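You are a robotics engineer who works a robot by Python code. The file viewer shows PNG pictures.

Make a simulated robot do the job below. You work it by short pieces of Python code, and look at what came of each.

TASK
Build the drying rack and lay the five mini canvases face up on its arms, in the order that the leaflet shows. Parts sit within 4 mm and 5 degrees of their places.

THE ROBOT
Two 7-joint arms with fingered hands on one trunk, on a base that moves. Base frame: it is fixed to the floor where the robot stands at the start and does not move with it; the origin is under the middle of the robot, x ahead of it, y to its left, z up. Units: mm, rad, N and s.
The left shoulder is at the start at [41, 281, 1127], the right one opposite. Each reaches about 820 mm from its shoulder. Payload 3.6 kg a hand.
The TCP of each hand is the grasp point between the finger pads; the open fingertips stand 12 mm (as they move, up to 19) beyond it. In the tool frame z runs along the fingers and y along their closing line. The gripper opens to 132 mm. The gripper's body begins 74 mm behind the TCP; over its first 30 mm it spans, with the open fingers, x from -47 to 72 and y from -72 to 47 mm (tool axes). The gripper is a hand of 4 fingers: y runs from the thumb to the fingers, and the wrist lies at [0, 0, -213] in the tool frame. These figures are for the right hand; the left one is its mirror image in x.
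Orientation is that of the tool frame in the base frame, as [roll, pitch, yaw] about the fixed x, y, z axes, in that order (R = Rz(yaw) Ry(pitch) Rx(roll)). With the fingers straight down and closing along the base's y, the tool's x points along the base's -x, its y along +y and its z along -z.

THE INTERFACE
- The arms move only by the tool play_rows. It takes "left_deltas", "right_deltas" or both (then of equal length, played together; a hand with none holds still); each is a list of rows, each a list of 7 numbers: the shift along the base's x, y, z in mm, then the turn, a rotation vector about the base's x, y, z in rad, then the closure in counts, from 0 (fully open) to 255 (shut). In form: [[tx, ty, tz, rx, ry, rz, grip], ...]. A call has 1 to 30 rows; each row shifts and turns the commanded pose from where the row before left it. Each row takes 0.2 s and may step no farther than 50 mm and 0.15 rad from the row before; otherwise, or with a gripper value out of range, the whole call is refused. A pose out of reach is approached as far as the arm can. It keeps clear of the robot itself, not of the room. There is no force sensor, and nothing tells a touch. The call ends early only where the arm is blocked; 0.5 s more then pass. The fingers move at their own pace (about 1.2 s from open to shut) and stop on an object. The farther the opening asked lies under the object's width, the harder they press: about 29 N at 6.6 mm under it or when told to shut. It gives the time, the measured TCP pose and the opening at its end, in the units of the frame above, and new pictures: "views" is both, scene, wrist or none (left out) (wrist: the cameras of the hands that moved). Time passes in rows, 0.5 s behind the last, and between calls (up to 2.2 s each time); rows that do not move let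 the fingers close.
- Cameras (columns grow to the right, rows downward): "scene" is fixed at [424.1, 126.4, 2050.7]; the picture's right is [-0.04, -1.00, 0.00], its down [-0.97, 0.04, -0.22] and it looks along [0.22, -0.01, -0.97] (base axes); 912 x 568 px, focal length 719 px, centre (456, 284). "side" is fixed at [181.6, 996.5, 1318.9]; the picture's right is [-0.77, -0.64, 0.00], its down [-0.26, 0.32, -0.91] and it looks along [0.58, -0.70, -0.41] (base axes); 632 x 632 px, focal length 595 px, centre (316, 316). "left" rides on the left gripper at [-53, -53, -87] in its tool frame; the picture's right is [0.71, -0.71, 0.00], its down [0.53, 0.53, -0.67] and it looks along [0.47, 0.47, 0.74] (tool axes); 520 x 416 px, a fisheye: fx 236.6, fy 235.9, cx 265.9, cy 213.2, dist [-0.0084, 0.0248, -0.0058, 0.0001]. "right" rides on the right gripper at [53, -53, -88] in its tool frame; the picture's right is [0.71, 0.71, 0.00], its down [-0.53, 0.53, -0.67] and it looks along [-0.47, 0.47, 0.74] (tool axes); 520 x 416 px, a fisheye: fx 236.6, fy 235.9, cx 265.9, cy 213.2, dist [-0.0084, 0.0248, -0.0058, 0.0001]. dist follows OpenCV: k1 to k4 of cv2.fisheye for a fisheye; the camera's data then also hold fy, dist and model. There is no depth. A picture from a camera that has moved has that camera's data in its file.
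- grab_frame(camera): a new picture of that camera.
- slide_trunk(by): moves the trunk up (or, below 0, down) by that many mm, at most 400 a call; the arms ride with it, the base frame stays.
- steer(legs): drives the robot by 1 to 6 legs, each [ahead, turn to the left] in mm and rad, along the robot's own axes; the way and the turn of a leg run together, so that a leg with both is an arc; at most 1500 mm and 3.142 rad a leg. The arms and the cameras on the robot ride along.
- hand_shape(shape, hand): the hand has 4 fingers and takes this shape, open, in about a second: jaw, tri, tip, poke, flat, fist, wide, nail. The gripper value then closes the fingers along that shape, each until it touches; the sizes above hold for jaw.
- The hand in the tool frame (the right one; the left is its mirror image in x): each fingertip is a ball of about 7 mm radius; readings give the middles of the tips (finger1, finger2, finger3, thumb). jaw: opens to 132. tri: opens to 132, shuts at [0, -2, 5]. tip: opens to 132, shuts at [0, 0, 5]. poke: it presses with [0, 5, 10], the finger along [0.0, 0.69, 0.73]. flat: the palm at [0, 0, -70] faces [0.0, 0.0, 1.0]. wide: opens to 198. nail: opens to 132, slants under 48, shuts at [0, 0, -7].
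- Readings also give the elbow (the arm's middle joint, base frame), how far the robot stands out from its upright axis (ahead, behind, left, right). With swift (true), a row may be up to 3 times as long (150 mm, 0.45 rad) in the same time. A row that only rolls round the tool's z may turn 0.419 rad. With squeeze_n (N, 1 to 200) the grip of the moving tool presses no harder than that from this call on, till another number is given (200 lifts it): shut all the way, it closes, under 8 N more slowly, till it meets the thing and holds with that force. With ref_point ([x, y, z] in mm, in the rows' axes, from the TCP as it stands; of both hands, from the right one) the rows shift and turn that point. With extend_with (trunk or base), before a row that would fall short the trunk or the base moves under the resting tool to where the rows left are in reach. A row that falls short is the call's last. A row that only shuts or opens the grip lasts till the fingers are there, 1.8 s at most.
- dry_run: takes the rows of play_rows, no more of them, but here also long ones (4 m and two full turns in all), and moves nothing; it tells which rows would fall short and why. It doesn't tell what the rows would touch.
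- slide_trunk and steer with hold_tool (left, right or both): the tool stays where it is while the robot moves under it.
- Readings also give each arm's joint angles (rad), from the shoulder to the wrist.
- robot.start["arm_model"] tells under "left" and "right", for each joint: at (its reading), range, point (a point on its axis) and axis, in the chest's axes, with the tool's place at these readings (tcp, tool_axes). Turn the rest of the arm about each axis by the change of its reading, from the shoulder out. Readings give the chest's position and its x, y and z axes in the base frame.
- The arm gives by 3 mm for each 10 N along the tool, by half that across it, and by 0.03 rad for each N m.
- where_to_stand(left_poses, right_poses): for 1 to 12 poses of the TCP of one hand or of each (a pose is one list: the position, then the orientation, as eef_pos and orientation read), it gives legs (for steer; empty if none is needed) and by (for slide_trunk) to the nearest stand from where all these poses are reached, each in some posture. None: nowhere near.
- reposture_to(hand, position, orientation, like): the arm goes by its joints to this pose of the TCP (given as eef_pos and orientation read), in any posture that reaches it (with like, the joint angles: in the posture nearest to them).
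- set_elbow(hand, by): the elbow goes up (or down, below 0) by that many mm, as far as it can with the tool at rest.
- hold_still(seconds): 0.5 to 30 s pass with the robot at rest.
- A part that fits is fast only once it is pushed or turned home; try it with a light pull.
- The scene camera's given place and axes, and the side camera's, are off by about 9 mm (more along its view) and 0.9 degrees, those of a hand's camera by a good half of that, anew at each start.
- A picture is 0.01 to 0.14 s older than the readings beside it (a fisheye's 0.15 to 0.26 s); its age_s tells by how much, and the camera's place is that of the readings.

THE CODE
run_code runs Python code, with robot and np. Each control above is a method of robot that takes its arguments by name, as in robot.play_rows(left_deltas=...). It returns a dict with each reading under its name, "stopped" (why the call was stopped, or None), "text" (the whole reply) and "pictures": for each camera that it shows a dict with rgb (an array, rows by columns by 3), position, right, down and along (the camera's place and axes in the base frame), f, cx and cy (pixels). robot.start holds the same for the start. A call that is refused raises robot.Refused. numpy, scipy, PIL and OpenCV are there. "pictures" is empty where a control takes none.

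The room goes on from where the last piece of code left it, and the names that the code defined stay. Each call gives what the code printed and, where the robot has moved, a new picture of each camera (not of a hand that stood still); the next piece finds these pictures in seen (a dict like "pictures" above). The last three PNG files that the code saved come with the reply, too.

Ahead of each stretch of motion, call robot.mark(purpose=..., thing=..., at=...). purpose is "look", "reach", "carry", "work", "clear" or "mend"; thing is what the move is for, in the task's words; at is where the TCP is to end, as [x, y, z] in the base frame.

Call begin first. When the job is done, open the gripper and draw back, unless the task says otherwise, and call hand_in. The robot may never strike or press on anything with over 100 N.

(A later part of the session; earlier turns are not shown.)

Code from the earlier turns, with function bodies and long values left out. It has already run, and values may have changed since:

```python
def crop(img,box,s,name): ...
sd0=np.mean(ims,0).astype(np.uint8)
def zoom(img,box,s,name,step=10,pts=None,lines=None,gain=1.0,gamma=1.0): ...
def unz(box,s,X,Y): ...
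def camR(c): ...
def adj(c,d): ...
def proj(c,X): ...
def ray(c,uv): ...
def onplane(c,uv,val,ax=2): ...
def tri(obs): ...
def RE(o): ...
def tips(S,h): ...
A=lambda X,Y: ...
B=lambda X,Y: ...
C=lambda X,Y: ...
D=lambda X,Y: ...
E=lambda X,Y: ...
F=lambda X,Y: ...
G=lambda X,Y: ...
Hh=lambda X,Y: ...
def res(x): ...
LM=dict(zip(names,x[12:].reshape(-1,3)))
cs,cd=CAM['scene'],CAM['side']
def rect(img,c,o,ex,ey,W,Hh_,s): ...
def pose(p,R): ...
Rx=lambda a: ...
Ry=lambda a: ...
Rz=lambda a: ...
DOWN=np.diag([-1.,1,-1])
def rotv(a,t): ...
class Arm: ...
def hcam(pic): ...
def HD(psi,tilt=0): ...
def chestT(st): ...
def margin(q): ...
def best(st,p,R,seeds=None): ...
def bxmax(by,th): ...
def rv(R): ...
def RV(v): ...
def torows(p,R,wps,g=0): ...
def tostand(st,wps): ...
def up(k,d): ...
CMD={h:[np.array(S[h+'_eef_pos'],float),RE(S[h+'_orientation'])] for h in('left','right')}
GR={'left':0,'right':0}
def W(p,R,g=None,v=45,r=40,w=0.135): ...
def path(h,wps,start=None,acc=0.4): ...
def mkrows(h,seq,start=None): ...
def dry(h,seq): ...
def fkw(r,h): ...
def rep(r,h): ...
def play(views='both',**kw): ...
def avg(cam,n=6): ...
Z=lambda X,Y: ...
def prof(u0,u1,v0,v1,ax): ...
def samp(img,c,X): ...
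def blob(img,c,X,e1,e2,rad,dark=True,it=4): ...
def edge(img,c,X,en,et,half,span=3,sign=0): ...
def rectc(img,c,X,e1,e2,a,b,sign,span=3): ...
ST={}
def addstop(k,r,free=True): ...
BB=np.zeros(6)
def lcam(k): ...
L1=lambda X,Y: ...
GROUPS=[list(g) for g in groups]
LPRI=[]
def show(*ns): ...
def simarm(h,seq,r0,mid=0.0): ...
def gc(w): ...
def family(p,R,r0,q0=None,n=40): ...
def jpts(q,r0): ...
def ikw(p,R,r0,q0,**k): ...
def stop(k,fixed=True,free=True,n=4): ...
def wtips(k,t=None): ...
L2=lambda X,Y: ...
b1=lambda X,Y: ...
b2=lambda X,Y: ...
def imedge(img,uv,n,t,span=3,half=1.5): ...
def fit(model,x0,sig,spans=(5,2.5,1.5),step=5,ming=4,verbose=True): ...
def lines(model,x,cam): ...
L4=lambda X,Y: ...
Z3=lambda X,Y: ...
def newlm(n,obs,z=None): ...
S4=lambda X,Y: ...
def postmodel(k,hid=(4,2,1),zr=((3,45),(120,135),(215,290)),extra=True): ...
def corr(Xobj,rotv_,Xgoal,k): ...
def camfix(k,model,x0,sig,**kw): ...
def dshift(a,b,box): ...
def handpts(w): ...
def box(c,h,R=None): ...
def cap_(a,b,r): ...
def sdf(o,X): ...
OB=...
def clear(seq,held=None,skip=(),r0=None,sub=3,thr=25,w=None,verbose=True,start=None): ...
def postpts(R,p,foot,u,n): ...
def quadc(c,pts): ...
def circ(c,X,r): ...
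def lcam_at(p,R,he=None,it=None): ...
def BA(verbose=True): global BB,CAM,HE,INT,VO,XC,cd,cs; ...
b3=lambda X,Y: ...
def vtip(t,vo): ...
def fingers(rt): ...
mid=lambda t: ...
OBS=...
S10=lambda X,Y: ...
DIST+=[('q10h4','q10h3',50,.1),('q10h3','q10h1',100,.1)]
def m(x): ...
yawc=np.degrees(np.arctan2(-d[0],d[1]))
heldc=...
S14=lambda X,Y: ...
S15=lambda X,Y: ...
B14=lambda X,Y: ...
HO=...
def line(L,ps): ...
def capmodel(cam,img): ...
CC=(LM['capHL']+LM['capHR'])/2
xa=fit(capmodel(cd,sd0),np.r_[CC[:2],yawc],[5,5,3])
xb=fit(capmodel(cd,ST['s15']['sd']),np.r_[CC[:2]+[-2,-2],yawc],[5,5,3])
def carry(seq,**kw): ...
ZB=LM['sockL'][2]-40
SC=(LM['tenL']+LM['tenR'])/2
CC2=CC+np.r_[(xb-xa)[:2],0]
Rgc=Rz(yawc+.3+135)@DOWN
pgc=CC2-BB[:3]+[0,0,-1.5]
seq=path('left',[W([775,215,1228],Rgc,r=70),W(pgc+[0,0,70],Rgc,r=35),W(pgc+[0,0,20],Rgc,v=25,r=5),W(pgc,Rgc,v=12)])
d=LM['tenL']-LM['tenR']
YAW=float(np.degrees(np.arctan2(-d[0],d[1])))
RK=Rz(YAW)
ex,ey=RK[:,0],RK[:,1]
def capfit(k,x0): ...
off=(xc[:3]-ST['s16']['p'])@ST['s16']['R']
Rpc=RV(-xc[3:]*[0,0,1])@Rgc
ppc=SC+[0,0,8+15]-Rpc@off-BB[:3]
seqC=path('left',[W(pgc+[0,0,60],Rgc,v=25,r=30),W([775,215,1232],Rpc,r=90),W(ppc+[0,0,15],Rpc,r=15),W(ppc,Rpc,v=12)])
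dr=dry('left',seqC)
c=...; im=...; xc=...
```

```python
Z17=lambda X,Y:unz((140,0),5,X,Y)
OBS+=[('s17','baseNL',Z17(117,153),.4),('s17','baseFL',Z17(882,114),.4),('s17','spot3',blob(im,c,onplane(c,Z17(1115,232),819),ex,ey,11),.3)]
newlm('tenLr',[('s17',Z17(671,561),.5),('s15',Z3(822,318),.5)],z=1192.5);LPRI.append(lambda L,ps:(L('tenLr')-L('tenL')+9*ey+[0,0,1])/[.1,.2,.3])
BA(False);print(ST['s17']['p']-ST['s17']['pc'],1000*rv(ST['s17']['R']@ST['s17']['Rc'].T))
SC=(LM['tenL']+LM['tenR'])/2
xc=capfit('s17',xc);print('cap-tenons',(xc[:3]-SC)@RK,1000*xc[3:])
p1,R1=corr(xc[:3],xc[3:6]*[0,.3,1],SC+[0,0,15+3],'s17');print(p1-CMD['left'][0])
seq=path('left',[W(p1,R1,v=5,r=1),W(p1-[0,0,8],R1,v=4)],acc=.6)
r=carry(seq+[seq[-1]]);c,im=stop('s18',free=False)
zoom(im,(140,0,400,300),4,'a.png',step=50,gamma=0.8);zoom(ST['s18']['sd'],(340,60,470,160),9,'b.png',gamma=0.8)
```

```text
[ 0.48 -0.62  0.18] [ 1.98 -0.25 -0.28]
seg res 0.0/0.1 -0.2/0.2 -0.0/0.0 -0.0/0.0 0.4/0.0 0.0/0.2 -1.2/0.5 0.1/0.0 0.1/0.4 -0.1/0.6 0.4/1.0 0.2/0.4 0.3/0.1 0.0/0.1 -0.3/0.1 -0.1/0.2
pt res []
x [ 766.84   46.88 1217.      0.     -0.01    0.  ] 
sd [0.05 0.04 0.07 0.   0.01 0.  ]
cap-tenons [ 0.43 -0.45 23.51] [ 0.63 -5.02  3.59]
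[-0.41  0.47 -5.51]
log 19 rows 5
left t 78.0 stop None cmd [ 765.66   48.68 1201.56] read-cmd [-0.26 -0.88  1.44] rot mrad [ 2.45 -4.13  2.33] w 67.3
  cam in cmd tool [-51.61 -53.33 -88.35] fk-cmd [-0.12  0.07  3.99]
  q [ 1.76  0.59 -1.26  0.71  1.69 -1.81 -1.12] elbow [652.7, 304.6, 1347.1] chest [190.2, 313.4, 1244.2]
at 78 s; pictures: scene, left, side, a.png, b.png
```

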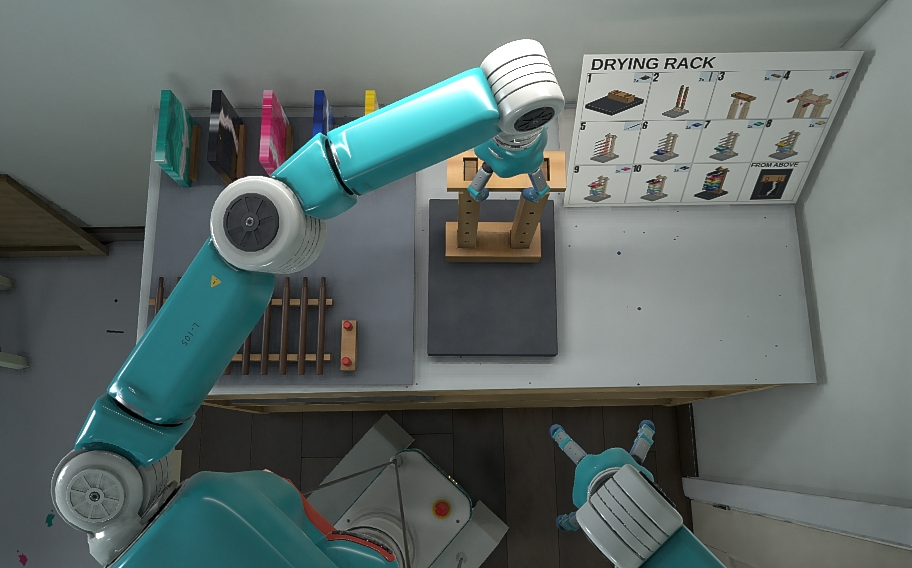

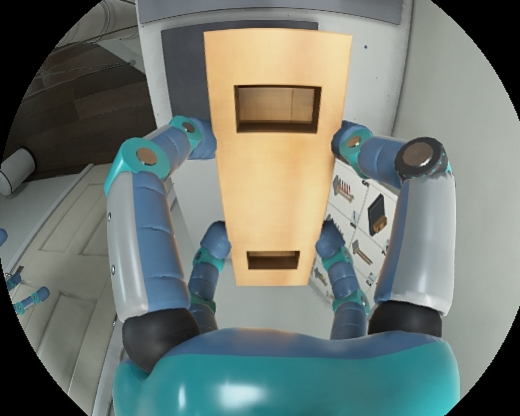

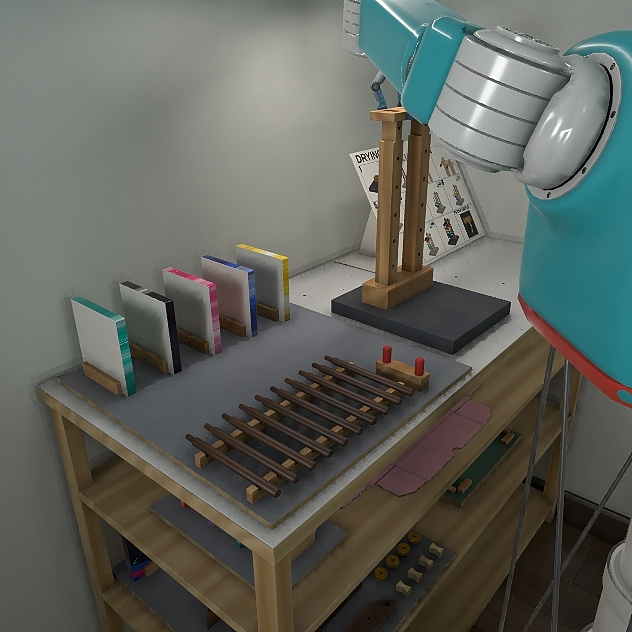

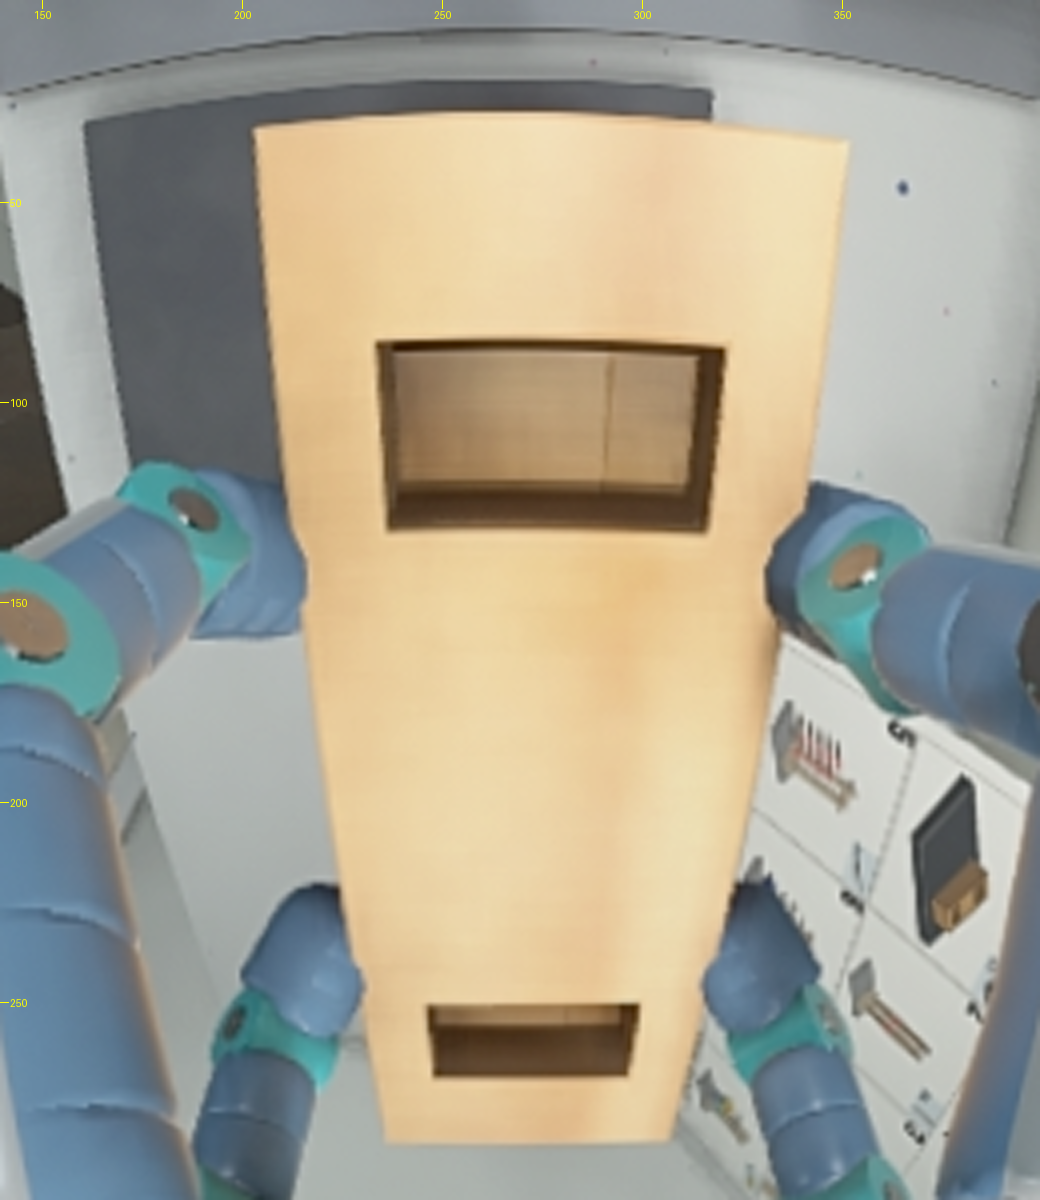

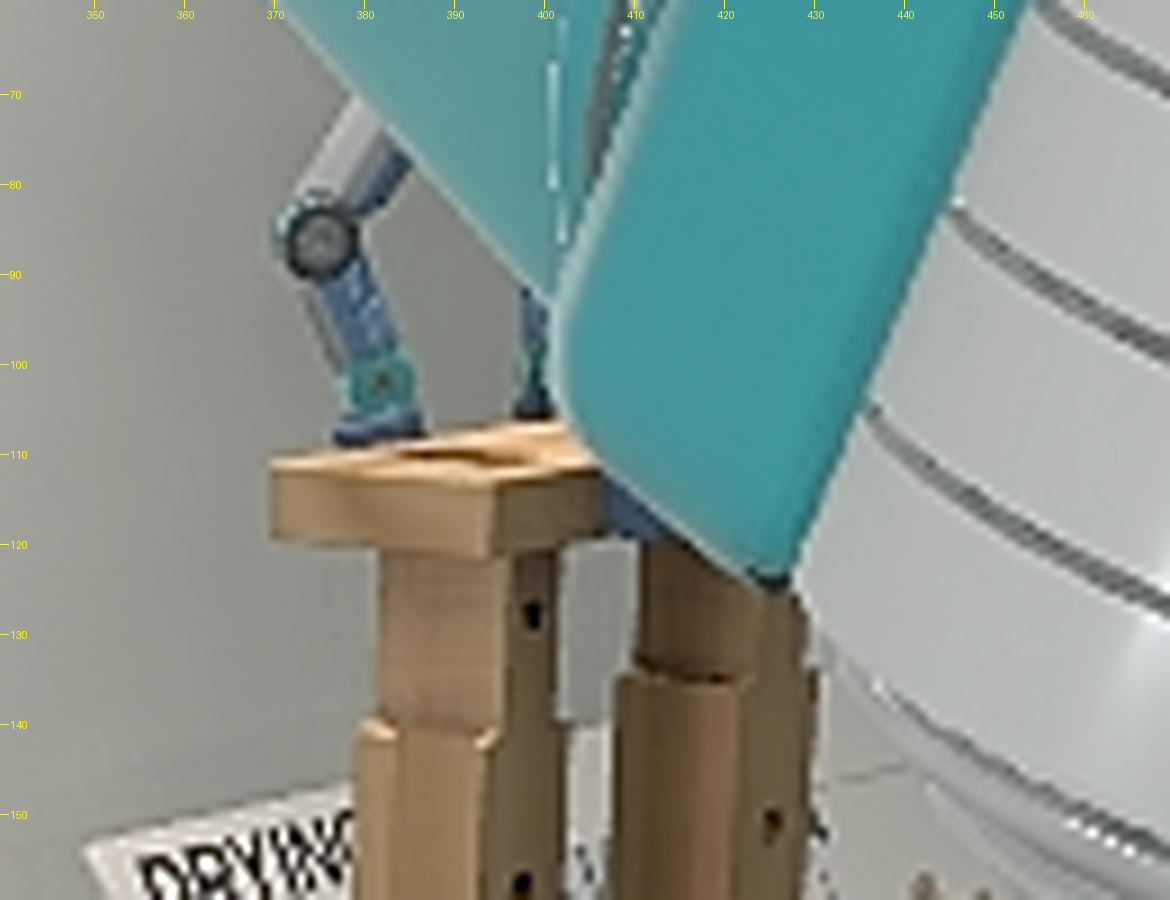

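```python
X=onplane(cd,S15(382,722),(LM['tenL']-15*ex+15*ey)[1],1);print('shoulder',X)
X=onplane(cs,S14(232,433),X[2]);print((X-LM['tenL'])@RK)
p1=CMD['left'][0].copy()
seq=path('left',[W(p1-[0,0,27],R1,v=10,r=2),W(p1-[0,0,38],R1,v=4)],acc=.6)
r=carry(seq+[seq[-1]]);print(r['left_fingertips']);c,im=stop('s19',free=False)
xc=capfit('s19',np.r_[ST['s19']['p']+ST['s19']['R']@off,0,0,0])
zoom(im,(140,0,400,300),4,'a.png',step=50,gamma=0.8);zoom(ST['s19']['sd'],(340,80,470,180),9,'b.png',gamma=0.8)
```

```text
shoulder [ 751.8   107.86 1153.74]
[-15.48  14.57 -39.76]
log 20 rows 8
left t 80.1 stop None cmd [ 765.66   48.68 1163.56] read-cmd [ 0.74 -0.48  2.84] rot mrad [ 0.36 -3.35  2.33] w 67.3
  cam in cmd tool [-53.08 -52.64 -90.15] fk-cmd [-0.79 -0.82  5.77]
  q [ 1.69  0.61 -1.25  0.8   1.67 -1.75 -1.07] elbow [664.9, 315.1, 1328.8] chest [189.6, 313.7, 1244.2]
[[-39.8, -0.2, 4.2], [-1.0, 40.0, 4.6], [40.0, -0.2, 4.2], [0.1, -39.6, 3.7]]
seg res 0.1/0.1 -0.1/0.3 -0.1/0.0 -1.5/0.6 0.1/0.6 1.1/0.1 0.6/0.1 -1.0/0.6 -0.1/0.2 0.3/0.6 0.4/0.8 0.1/0.4 -0.0/0.0 - -0.2/0.2 -
pt res []
x [ 766.62   47.51 1168.58   -0.     -0.02    0.  ] 
sd [0.09 0.04 0.09 0.   0.01 0.  ]
at 80 s; pictures: scene, left, side, a.png, b.png
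```

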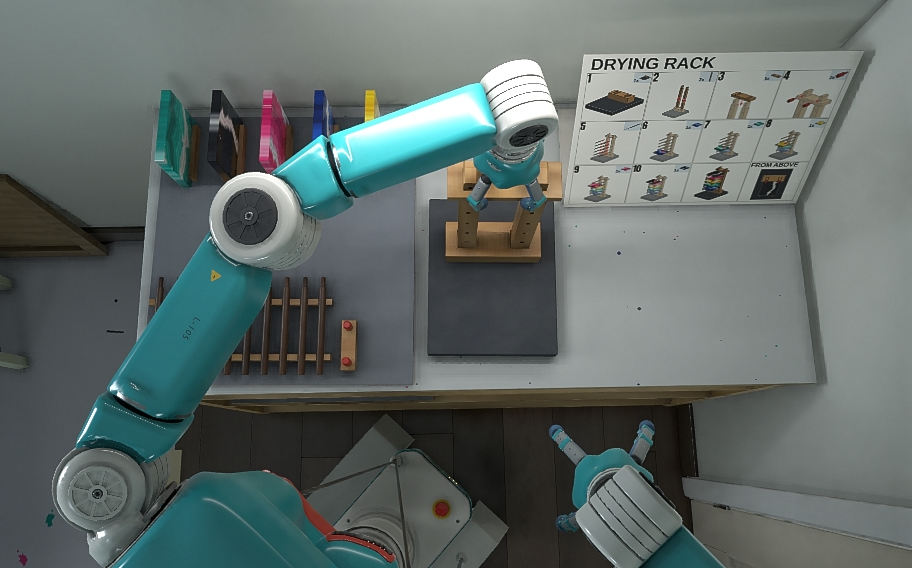

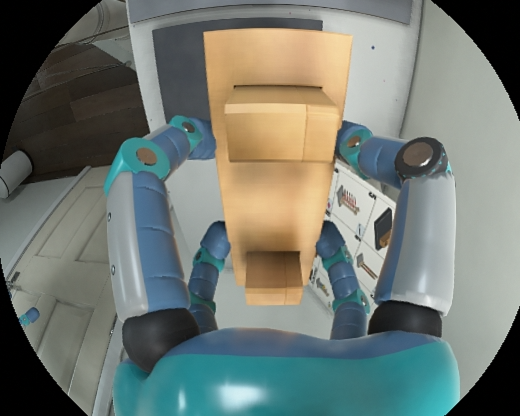

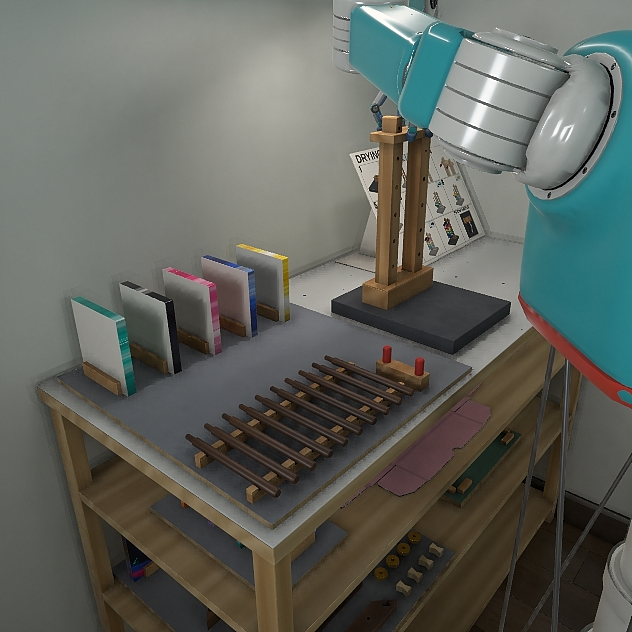

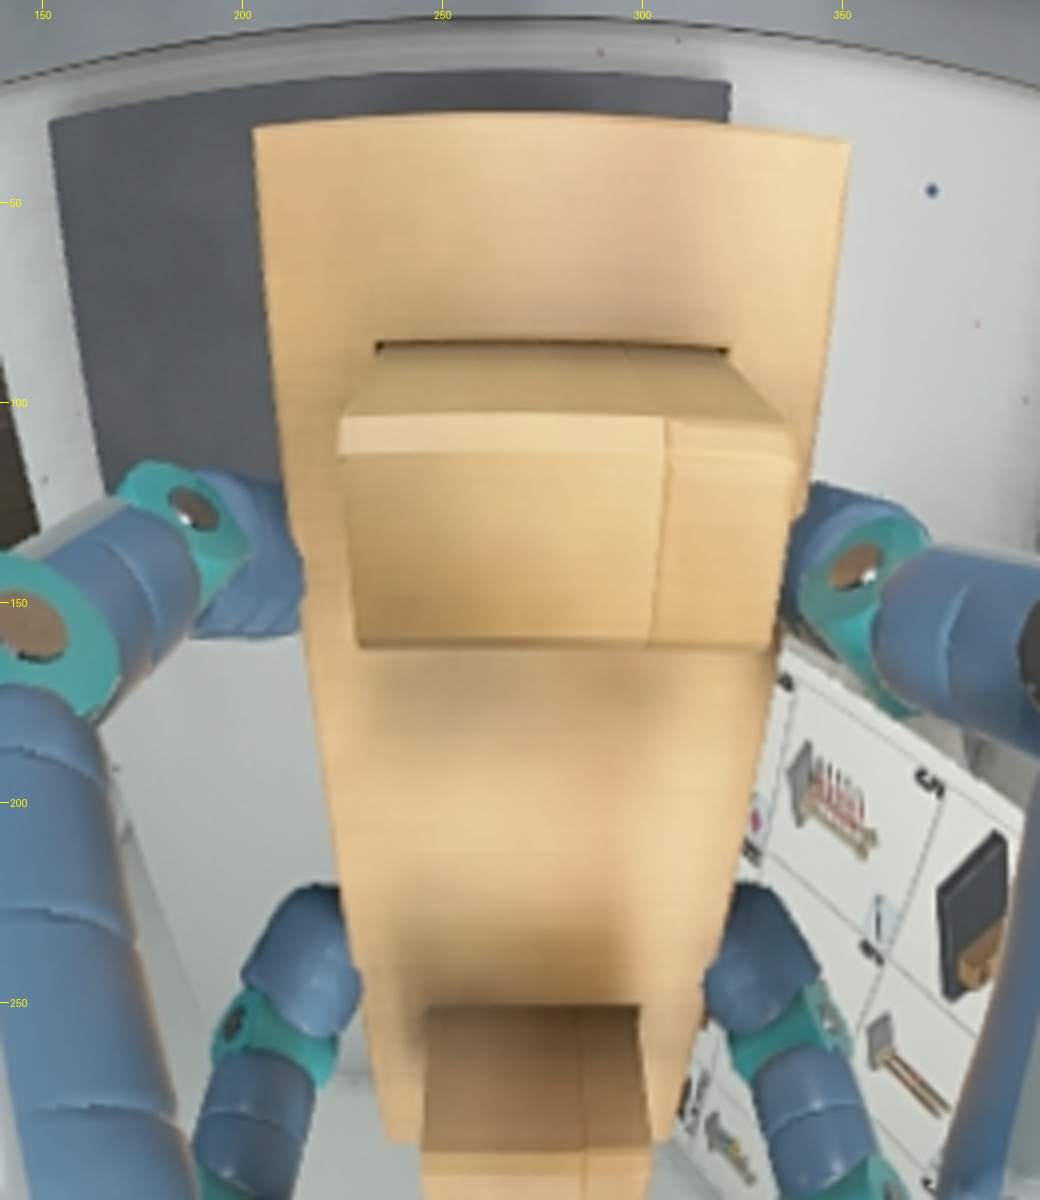

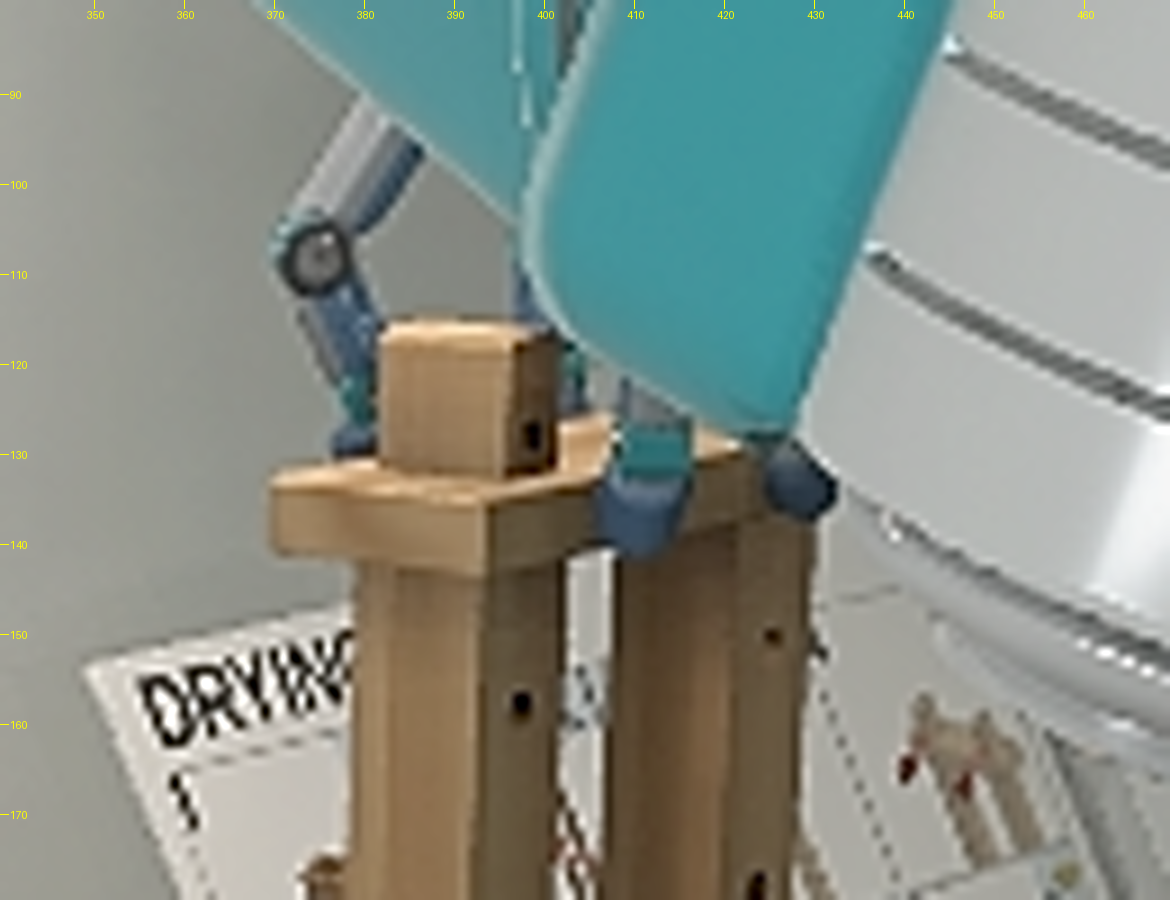

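```python
p2=CMD['left'][0].copy()
robot.mark(purpose='work',thing='cap',at=[float(v) for v in p2+[0,0,3]])
r=carry([(p2-[0,0,3],R1,255)]*2);c,im=stop('s20',free=False,n=2)
print('cap shift px',dshift(ST['s19']['sd'],ST['s20']['sd'],(362,134,396,150)))
r=carry([(p2+[0,0,1.5],R1,255),(p2+[0,0,5.5],R1,255),(p2+[0,0,5.5],R1,255)]);c,im=stop('s21',free=False,n=2)
print('cap shift px',dshift(ST['s19']['sd'],ST['s21']['sd'],(362,134,396,150)))
```

```text
log 21 rows 2
left t 81.0 stop None cmd [ 765.66   48.68 1160.56] read-cmd [ 0.24 -0.38  5.64] rot mrad [-2.55 -1.71  3.33] w 67.3
  cam in cmd tool [-52.26 -53.52 -92.75] fk-cmd [-2.03 -0.86  7.89]
  q [ 1.69  0.61 -1.25  0.81  1.67 -1.75 -1.07] elbow [664.6, 316.0, 1327.9] chest [189.2, 314.5, 1243.3]
cap shift px [ 0.24 -0.  ]
log 22 rows 3
left t 82.1 stop None cmd [ 765.66   48.68 1169.06] read-cmd [ 1.54 -0.38  0.24] rot mrad [ 2.55 -1.3   4.33] w 67.3
  cam in cmd tool [-51.58 -54.39 -88.55] fk-cmd [ 0.67 -0.94  2.32]
  q [ 1.7   0.61 -1.25  0.79  1.67 -1.76 -1.08] elbow [664.4, 313.8, 1329.0] chest [191.4, 313.3, 1243.3]
cap shift px [ 0.21 -0.64]
at 82 s; pictures: scene, left, side
```

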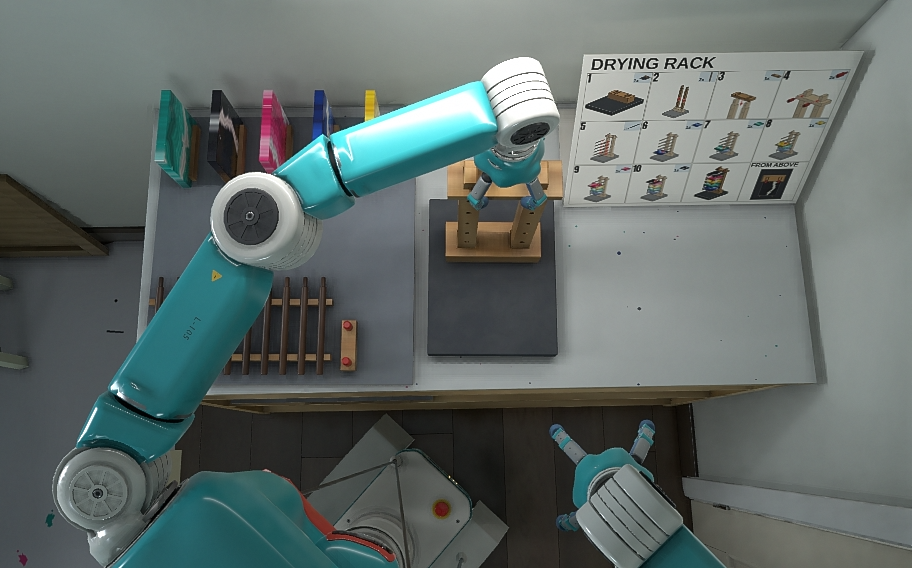

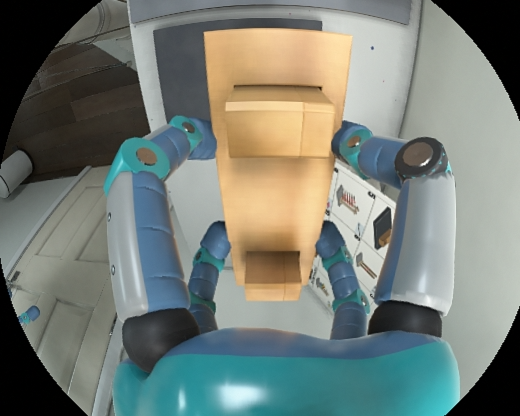

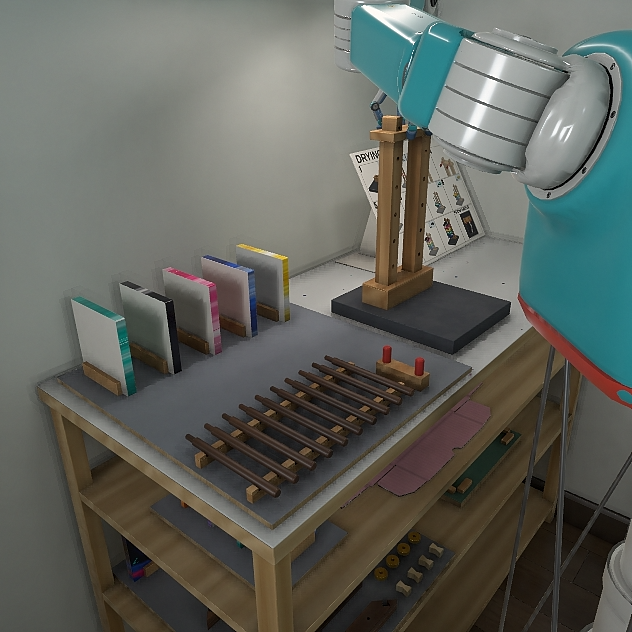

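```python
OB['cap']=box([SC[0],SC[1],1161.5],[25,75,7.5])
OB['holder']=box((LM['peg1']+LM['peg2'])/2-[0,0,36.5],[42,12,12.5]);print(LM['peg1'],LM['peg2'])
p0=CMD['left'][0].copy();p0[2]=1165.8;Rc_=CMD['left'][1]
seqA=[(p0,Rc_,255),(p0,Rc_,gc(86))]
Rgp=Rz(YAW+135)@DOWN;Rpp=RK@Ry(-90)@Rz(135)@DOWN
pgp=LM['peg1']-BB[:3]+[0,0,-1]
seqA+=path('left',[W(p0+[0,0,52],Rc_,v=25,r=18),W([690,175,1200],Rgp,r=70),W(pgp+[0,0,80],Rgp,gc(30),r=30),W(pgp+[0,0,30],Rgp,v=25)],start=seqA[-1])
f=clear(seqA[1:],start=seqA[1]);print(dry('left',seqA))
st_=(pgp,Rgp,255)
for hole in('L0','R0'):
  for name,wp in dict(direct=[W([660,200,1100],RK@Ry(-45)@Rz(135)@DOWN,r=100)],high=[W([670,170,1190],RK@Ry(-15)@Rz(135)@DOWN,r=100)],low=[W([690,170,1000],Rz(-15)@Ry(-70)@Rz(135)@DOWN,r=100)]).items():
    pre=LM[hole]-55*ex
    seqC=path('left',[W(pgp+[0,0,45],Rgp,v=20,r=15)]+wp+[W(pre-10*ex,Rpp,r=15),W(pre+35*ex,Rpp,v=15)],start=st_)
    print(hole,name);clear(seqC,r0=f,start=st_,skip=('cap','holder'),w=13)
    print('  ',dry('left',seqA[-8::4]+[seqA[-1],st_]+seqC[1::2]+seqC[-1:]))
```

```text
[631.37 295.01 876.26] [571.04 297.06 876.24]
rows 16 {('hand', 'postR'): (10.3, 3), ('hand', 'cap'): (2.4, 0), ('hand', 'postL'): (0.7, 5)} 
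 margins [1.21 1.   1.1  0.25 1.03 0.18 1.9 ] ikerr 0.0 qend [ 1.06  1.25 -1.47  2.21  1.23 -1.21 -0.39] elbow [ 718.  548. 1229.]
every row is in reach
L0 direct
rows 18 {('hand', 'rods'): (22.5, 0), ('hand', 'postL'): (7.9, 17)} 
 margins [0.93 0.8  0.37 0.16 1.61 0.02 2.61] ikerr 0.2 qend [ 2.04  0.44 -2.19  1.84  0.89 -1.9   0.2 ] elbow [ 602.  272. 1396.]
   every row is in reach
L0 high
rows 22 {('hand', 'rods'): (22.4, 0), ('hand', 'postL'): (7.9, 21)} 
 margins [0.93 0.81 0.38 0.27 1.25 0.02 2.61] ikerr 0.1 qend [ 2.03  0.44 -2.19  1.84  0.88 -1.91  0.19] elbow [ 604.  273. 1395.]
   every row is in reach
L0 low
rows 19 {('hand', 'rods'): (22.5, 0), ('hand', 'postL'): (7.9, 18)} 
 margins [0.92 0.8  0.37 0.18 1.64 0.02 2.61] ikerr 2.9 qend [ 2.04  0.43 -2.2   1.84  0.89 -1.89  0.2 ] elbow [ 601.  272. 1397.]
   every row is in reach
R0 direct
rows 18 {('hand', 'rods'): (22.5, 0), ('hand', 'postR'): (8.0, 17)} 
 margins [1.06 0.66 0.54 0.16 1.61 0.02 2.61] ikerr 0.1 qend [ 1.89  0.29 -2.02  1.42  0.76 -1.87 -0.09] elbow [ 589.  238. 1342.]
   left hand would fall short: row 11 (row 11: the arm would meet the other arm; short by 5.0 mm and 0.017 rad; another posture of the arm reaches the last pose; with extend_with the robot looks for a place from which the rows are in reach)
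R0 high
rows 22 {('hand', 'rods'): (22.4, 0), ('hand', 'postR'): (8.0, 21)} 
 margins [1.03 0.65 0.54 0.27 1.25 0.05 2.61] ikerr 0.0 qend [ 1.9   0.29 -2.03  1.42  0.76 -1.86 -0.09] elbow [ 589.  238. 1342.]
   left hand would fall short: row 13 (row 13: the arm would meet the other arm; short by 6.0 mm and 0.052 rad; another posture of the arm reaches the last pose; with extend_with the robot looks for a place from which the rows are in reach)
R0 low
rows 20 {('hand', 'rods'): (22.5, 0), ('hand', 'postR'): (8.0, 19)} 
 margins [1.07 0.66 0.55 0.18 1.64 0.02 2.61] ikerr 2.8 qend [ 1.89  0.3  -2.01  1.42  0.74 -1.87 -0.1 ] elbow [ 591.  239. 1340.]
   every row is in reach
at 82 s; pictures: scene, side
```

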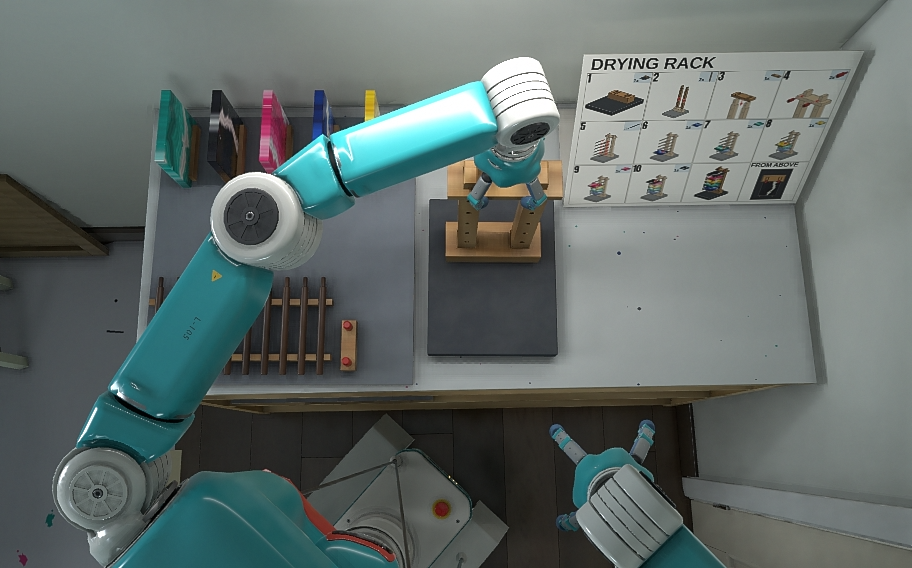

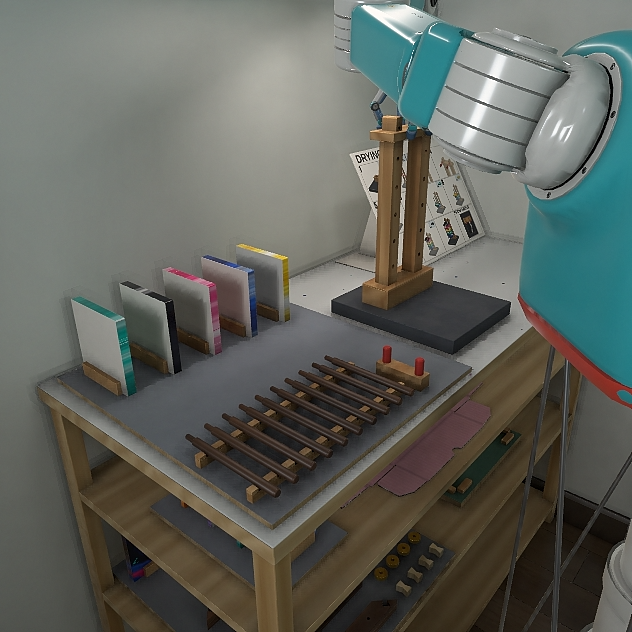

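```python
seqA=[(p0,Rc_,255),(p0,Rc_,gc(86))]
seqA+=path('left',[W(p0+[0,0,58],Rc_,v=25,r=10),W([700,160,1215],Rgp,r=60),W(pgp+[0,0,80],Rgp,gc(26),r=30),W(pgp+[0,0,20],Rgp,v=25,r=5),W(pgp,Rgp,v=12)],start=seqA[-1])
f=clear(seqA[1:],start=seqA[1])
seqR=path('right',[W([330,-235,1090],CMD['right'][1],v=25)])
n=len(seqA)-2;seqR+=[seqR[-1]]*(n-len(seqR))
dr=robot.dry_run(left_deltas=mkrows('left',seqA[2:]),right_deltas=mkrows('right',seqR))['text'];print(dr)
if dr.startswith('every'):
    robot.mark(purpose='clear',thing='cap',at=[float(v) for v in p0+[0,0,58]])
    r=play(left=seqA[:2],views='none')
    robot.mark(purpose='reach',thing='first peg',at=[float(v) for v in pgp])
    r=play(left=seqA[2:]+[(pgp,Rgp,255)],right=seqR);print(r['left_fingertips'])
    c,im=stop('s22')
    zoom(im,(160,90,390,280),6,'a.png',step=50,gamma=0.8,pts=proj(c,np.array([LM['peg1'],LM['peg1']-[0,0,24]])));zoom(ST['s22']['sd'],(350,300,450,400),9,'b.png',gamma=0.8)
```

```text
rows 19 {('hand', 'postR'): (12.7, 0), ('hand', 'cap'): (2.4, 0), ('hand', 'postL'): (6.4, 6), ('hand', 'holder'): (10.9, 18), ('hand', 'rods'): (17.5, 18)} 
 margins [1.18 0.98 1.08 0.25 1.03 0.17 1.86] ikerr 0.0 qend [ 1.01  1.2  -1.49  2.15  1.17 -1.17 -0.39] elbow [ 717.  543. 1210.]
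every row is in reach
left fingertips at the last pose, as now bent (base frame): [[605.0, 324.0, 871.0], [602.0, 268.0, 871.0], [659.0, 266.0, 870.0], [661.0, 322.0, 871.0]]
right fingertips at the last pose, as now bent (base frame): [[278.0, -187.0, 1074.0], [379.0, -184.0, 1086.0], [380.0, -285.0, 1099.0], [279.0, -288.0, 1086.0]]
log 23 rows 2
left t 83.6 stop None cmd [ 765.66   48.68 1165.8 ] read-cmd [ 0.44 -0.68  0.1 ] rot mrad [ 2.55 -1.3   4.33] w 86.1
  q [ 1.69  0.61 -1.25  0.81  1.66 -1.75 -1.07] elbow [662.6, 314.0, 1326.6] chest [191.4, 313.4, 1243.4]
log 24 rows 19
left t 88.9 stop None cmd [630.93 295.48 875.08] read-cmd [-0.13 -0.58  0.62] rot mrad [-1.82  0.49 -2.51] w 10.5
  cam in cmd tool [-53.4  -54.08 -87.62] fk-cmd [-0.78  0.66  2.  ]
  q [ 0.96  1.19 -1.45  2.15  1.16 -1.19 -0.4 ] elbow [712.6, 549.1, 1206.7] chest [190.5, 314.8, 1248.4]
right t 88.9 stop None cmd [ 330. -235. 1090.] read-cmd [-0.7  0.3  0.6] rot mrad [-1.39 -1.44  0.  ] w 132.0
  cam in cmd tool [ 53.73 -53.9  -87.21] fk-cmd [-2.31  0.4   2.48]
  q [ 1.28  1.21 -1.08  1.85  1.51 -1.52 -0.65] elbow [14.0, -225.0, 1284.1] chest [190.5, 314.8, 1248.4]
[[-10.2, -0.2, 4.5], [0.0, 10.4, 3.8], [10.7, -0.3, 3.8], [-0.2, -10.4, 3.7]]
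at 89 s; pictures: scene, right, left, side, a.png, b.png
```

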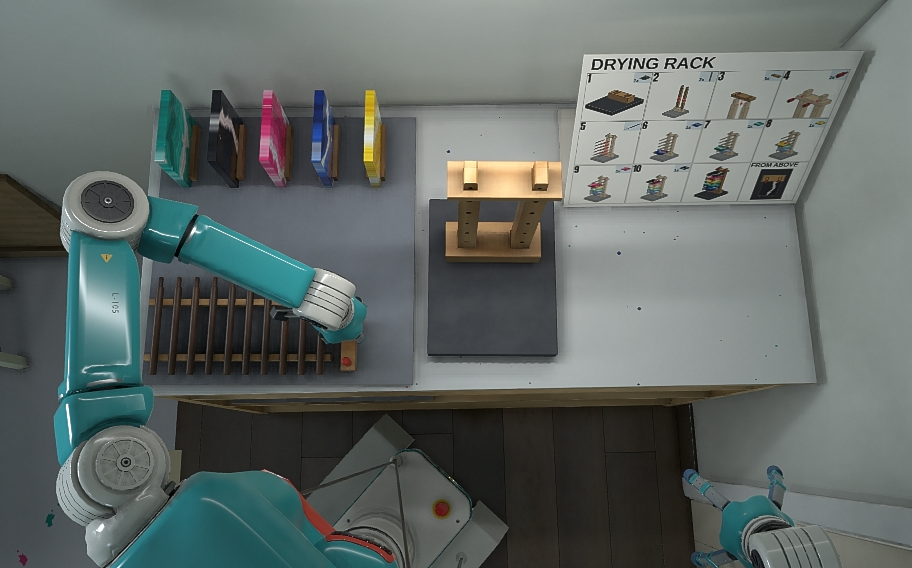

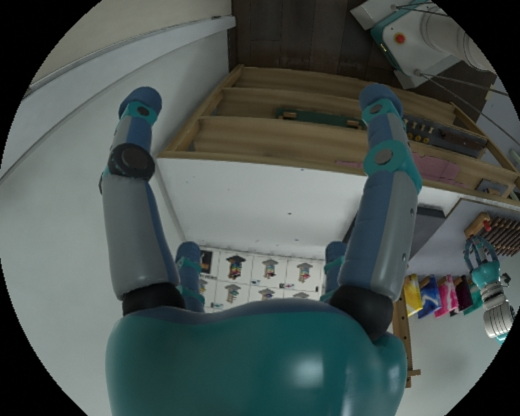

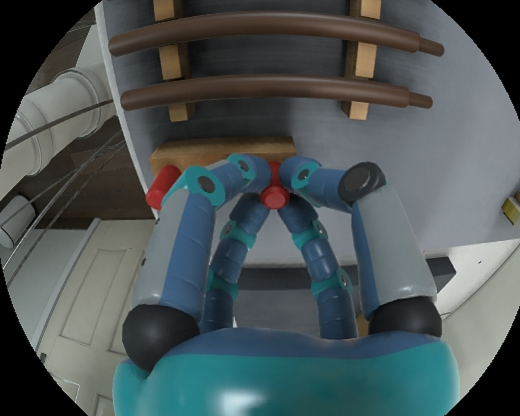

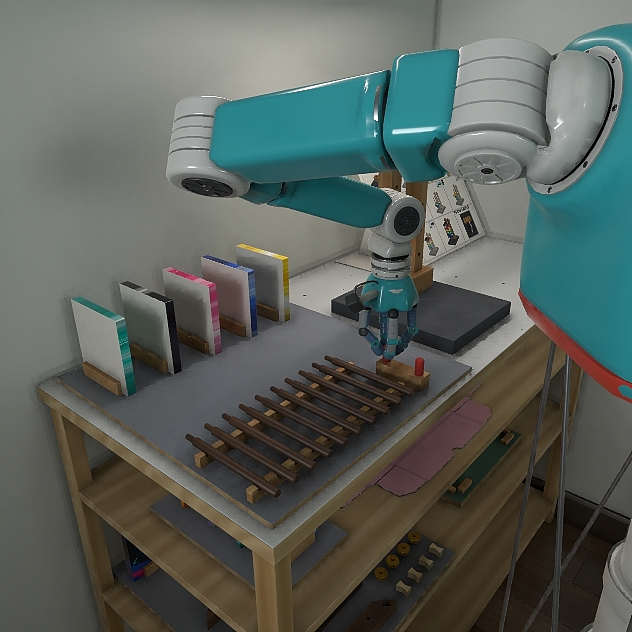

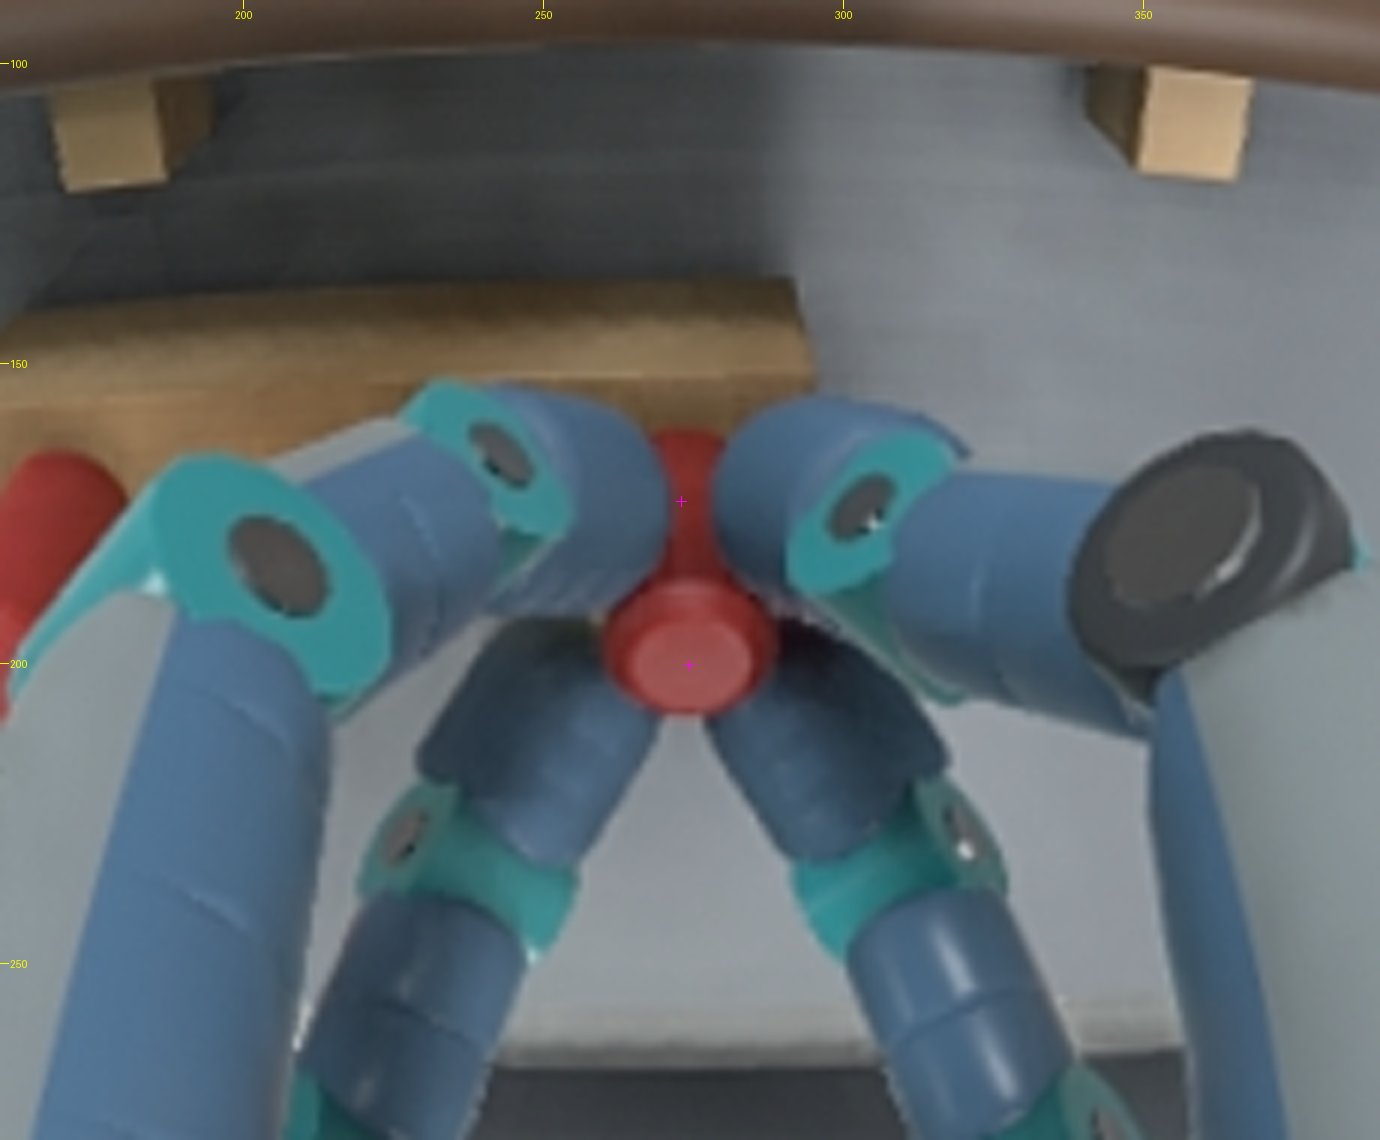

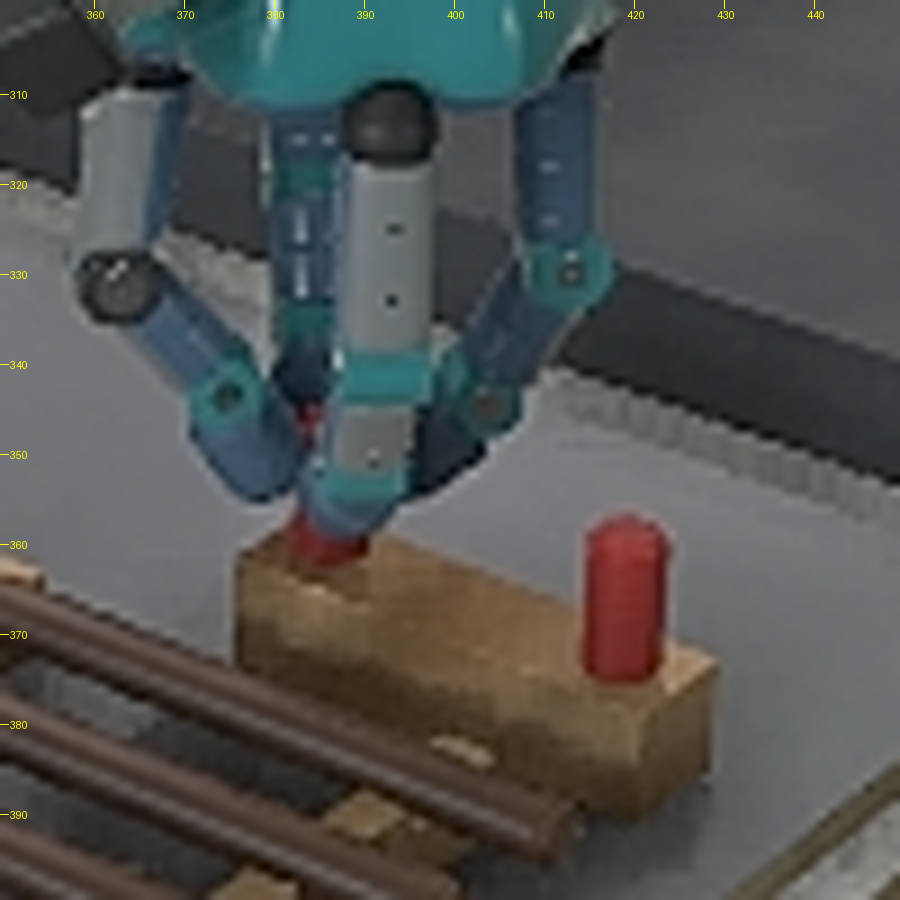

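```python
Rpp=RK@Ry(-90)@Rz(135)@DOWN
pre=LM['L0']-52*ex-BB[:3]
seqC=path('left',[W(pgp+[0,0,45],Rgp,v=18,r=12),W([675,175,1150],RK@Ry(-30)@Rz(135)@DOWN,r=100),W(pre-12*ex,Rpp,r=12),W(pre,Rpp,v=12)])
hp=np.array([[0,0,z,7 if z<20 else 3] for z in(0,10,16,30,42)],float)
clear(seqC,held=hp,skip=('holder',),w=8);dr=dry('left',seqC+[(pre+31*ex,Rpp,255)]);print(dr)
if dr.startswith('every'):
    robot.mark(purpose='carry',thing='first peg',at=[float(v) for v in pre+30*ex])
    r=carry(seqC+[seqC[-1]]);print(r['left_fingertips'])
    c,im=stop('s23')
    ax=ST['s23']['p']+np.array([-2.3,21.7,42])[:,None]*ST['s23']['R'][:,2]
    zoom(im,(170,70,380,260),7,'a.png',step=50,gamma=0.8,pts=proj(c,np.r_[[LM['L0'],LM['R0'],LM['L1'],LM['R1']],ax]));zoom(ST['s23']['sc'],(440,155,520,255),10,'b.png',gamma=0.8,pts=proj(cs,np.r_[[LM['L0']],ax]))
    zoom(ST['s23']['sd'],(360,95,460,175),10,'c.png',gamma=0.8,pts=proj(cd,np.r_[[LM['L0']],ax]))
```

```text
rows 18 {('hand', 'rods'): (23.3, 0), ('held', 'table'): (5.0, 0), ('held', 'cap'): (4.9, 17), ('held', 'postL'): (7.4, 17)} 
 margins [0.93 0.78 0.42 0.26 1.52 0.02 2.6 ] ikerr 0.2 qend [ 2.04  0.39 -2.15  1.87  0.94 -1.97  0.24] elbow [ 590.  262. 1396.]
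every row is in reach
log 25 rows 19
left t 93.2 stop None cmd [ 700.71   95.31 1176.91] read-cmd [ 0.49 -1.01  0.79] rot mrad [ 3.29 -2.82 -0.43] w 11.1
  cam in cmd tool [-53.92 -52.93 -86.45] fk-cmd [-0.53 -0.09  2.09]
  q [ 2.11  0.33 -2.23  1.87  1.03 -1.89  0.3 ] elbow [567.0, 253.1, 1411.3] chest [190.8, 314.2, 1249.0]
[[-8.9, -0.5, 4.4], [0.0, 10.4, 3.8], [10.7, -0.3, 3.8], [-0.2, -10.4, 3.7]]
at 93 s; pictures: scene, left, side, a.png, b.png, c.png
```

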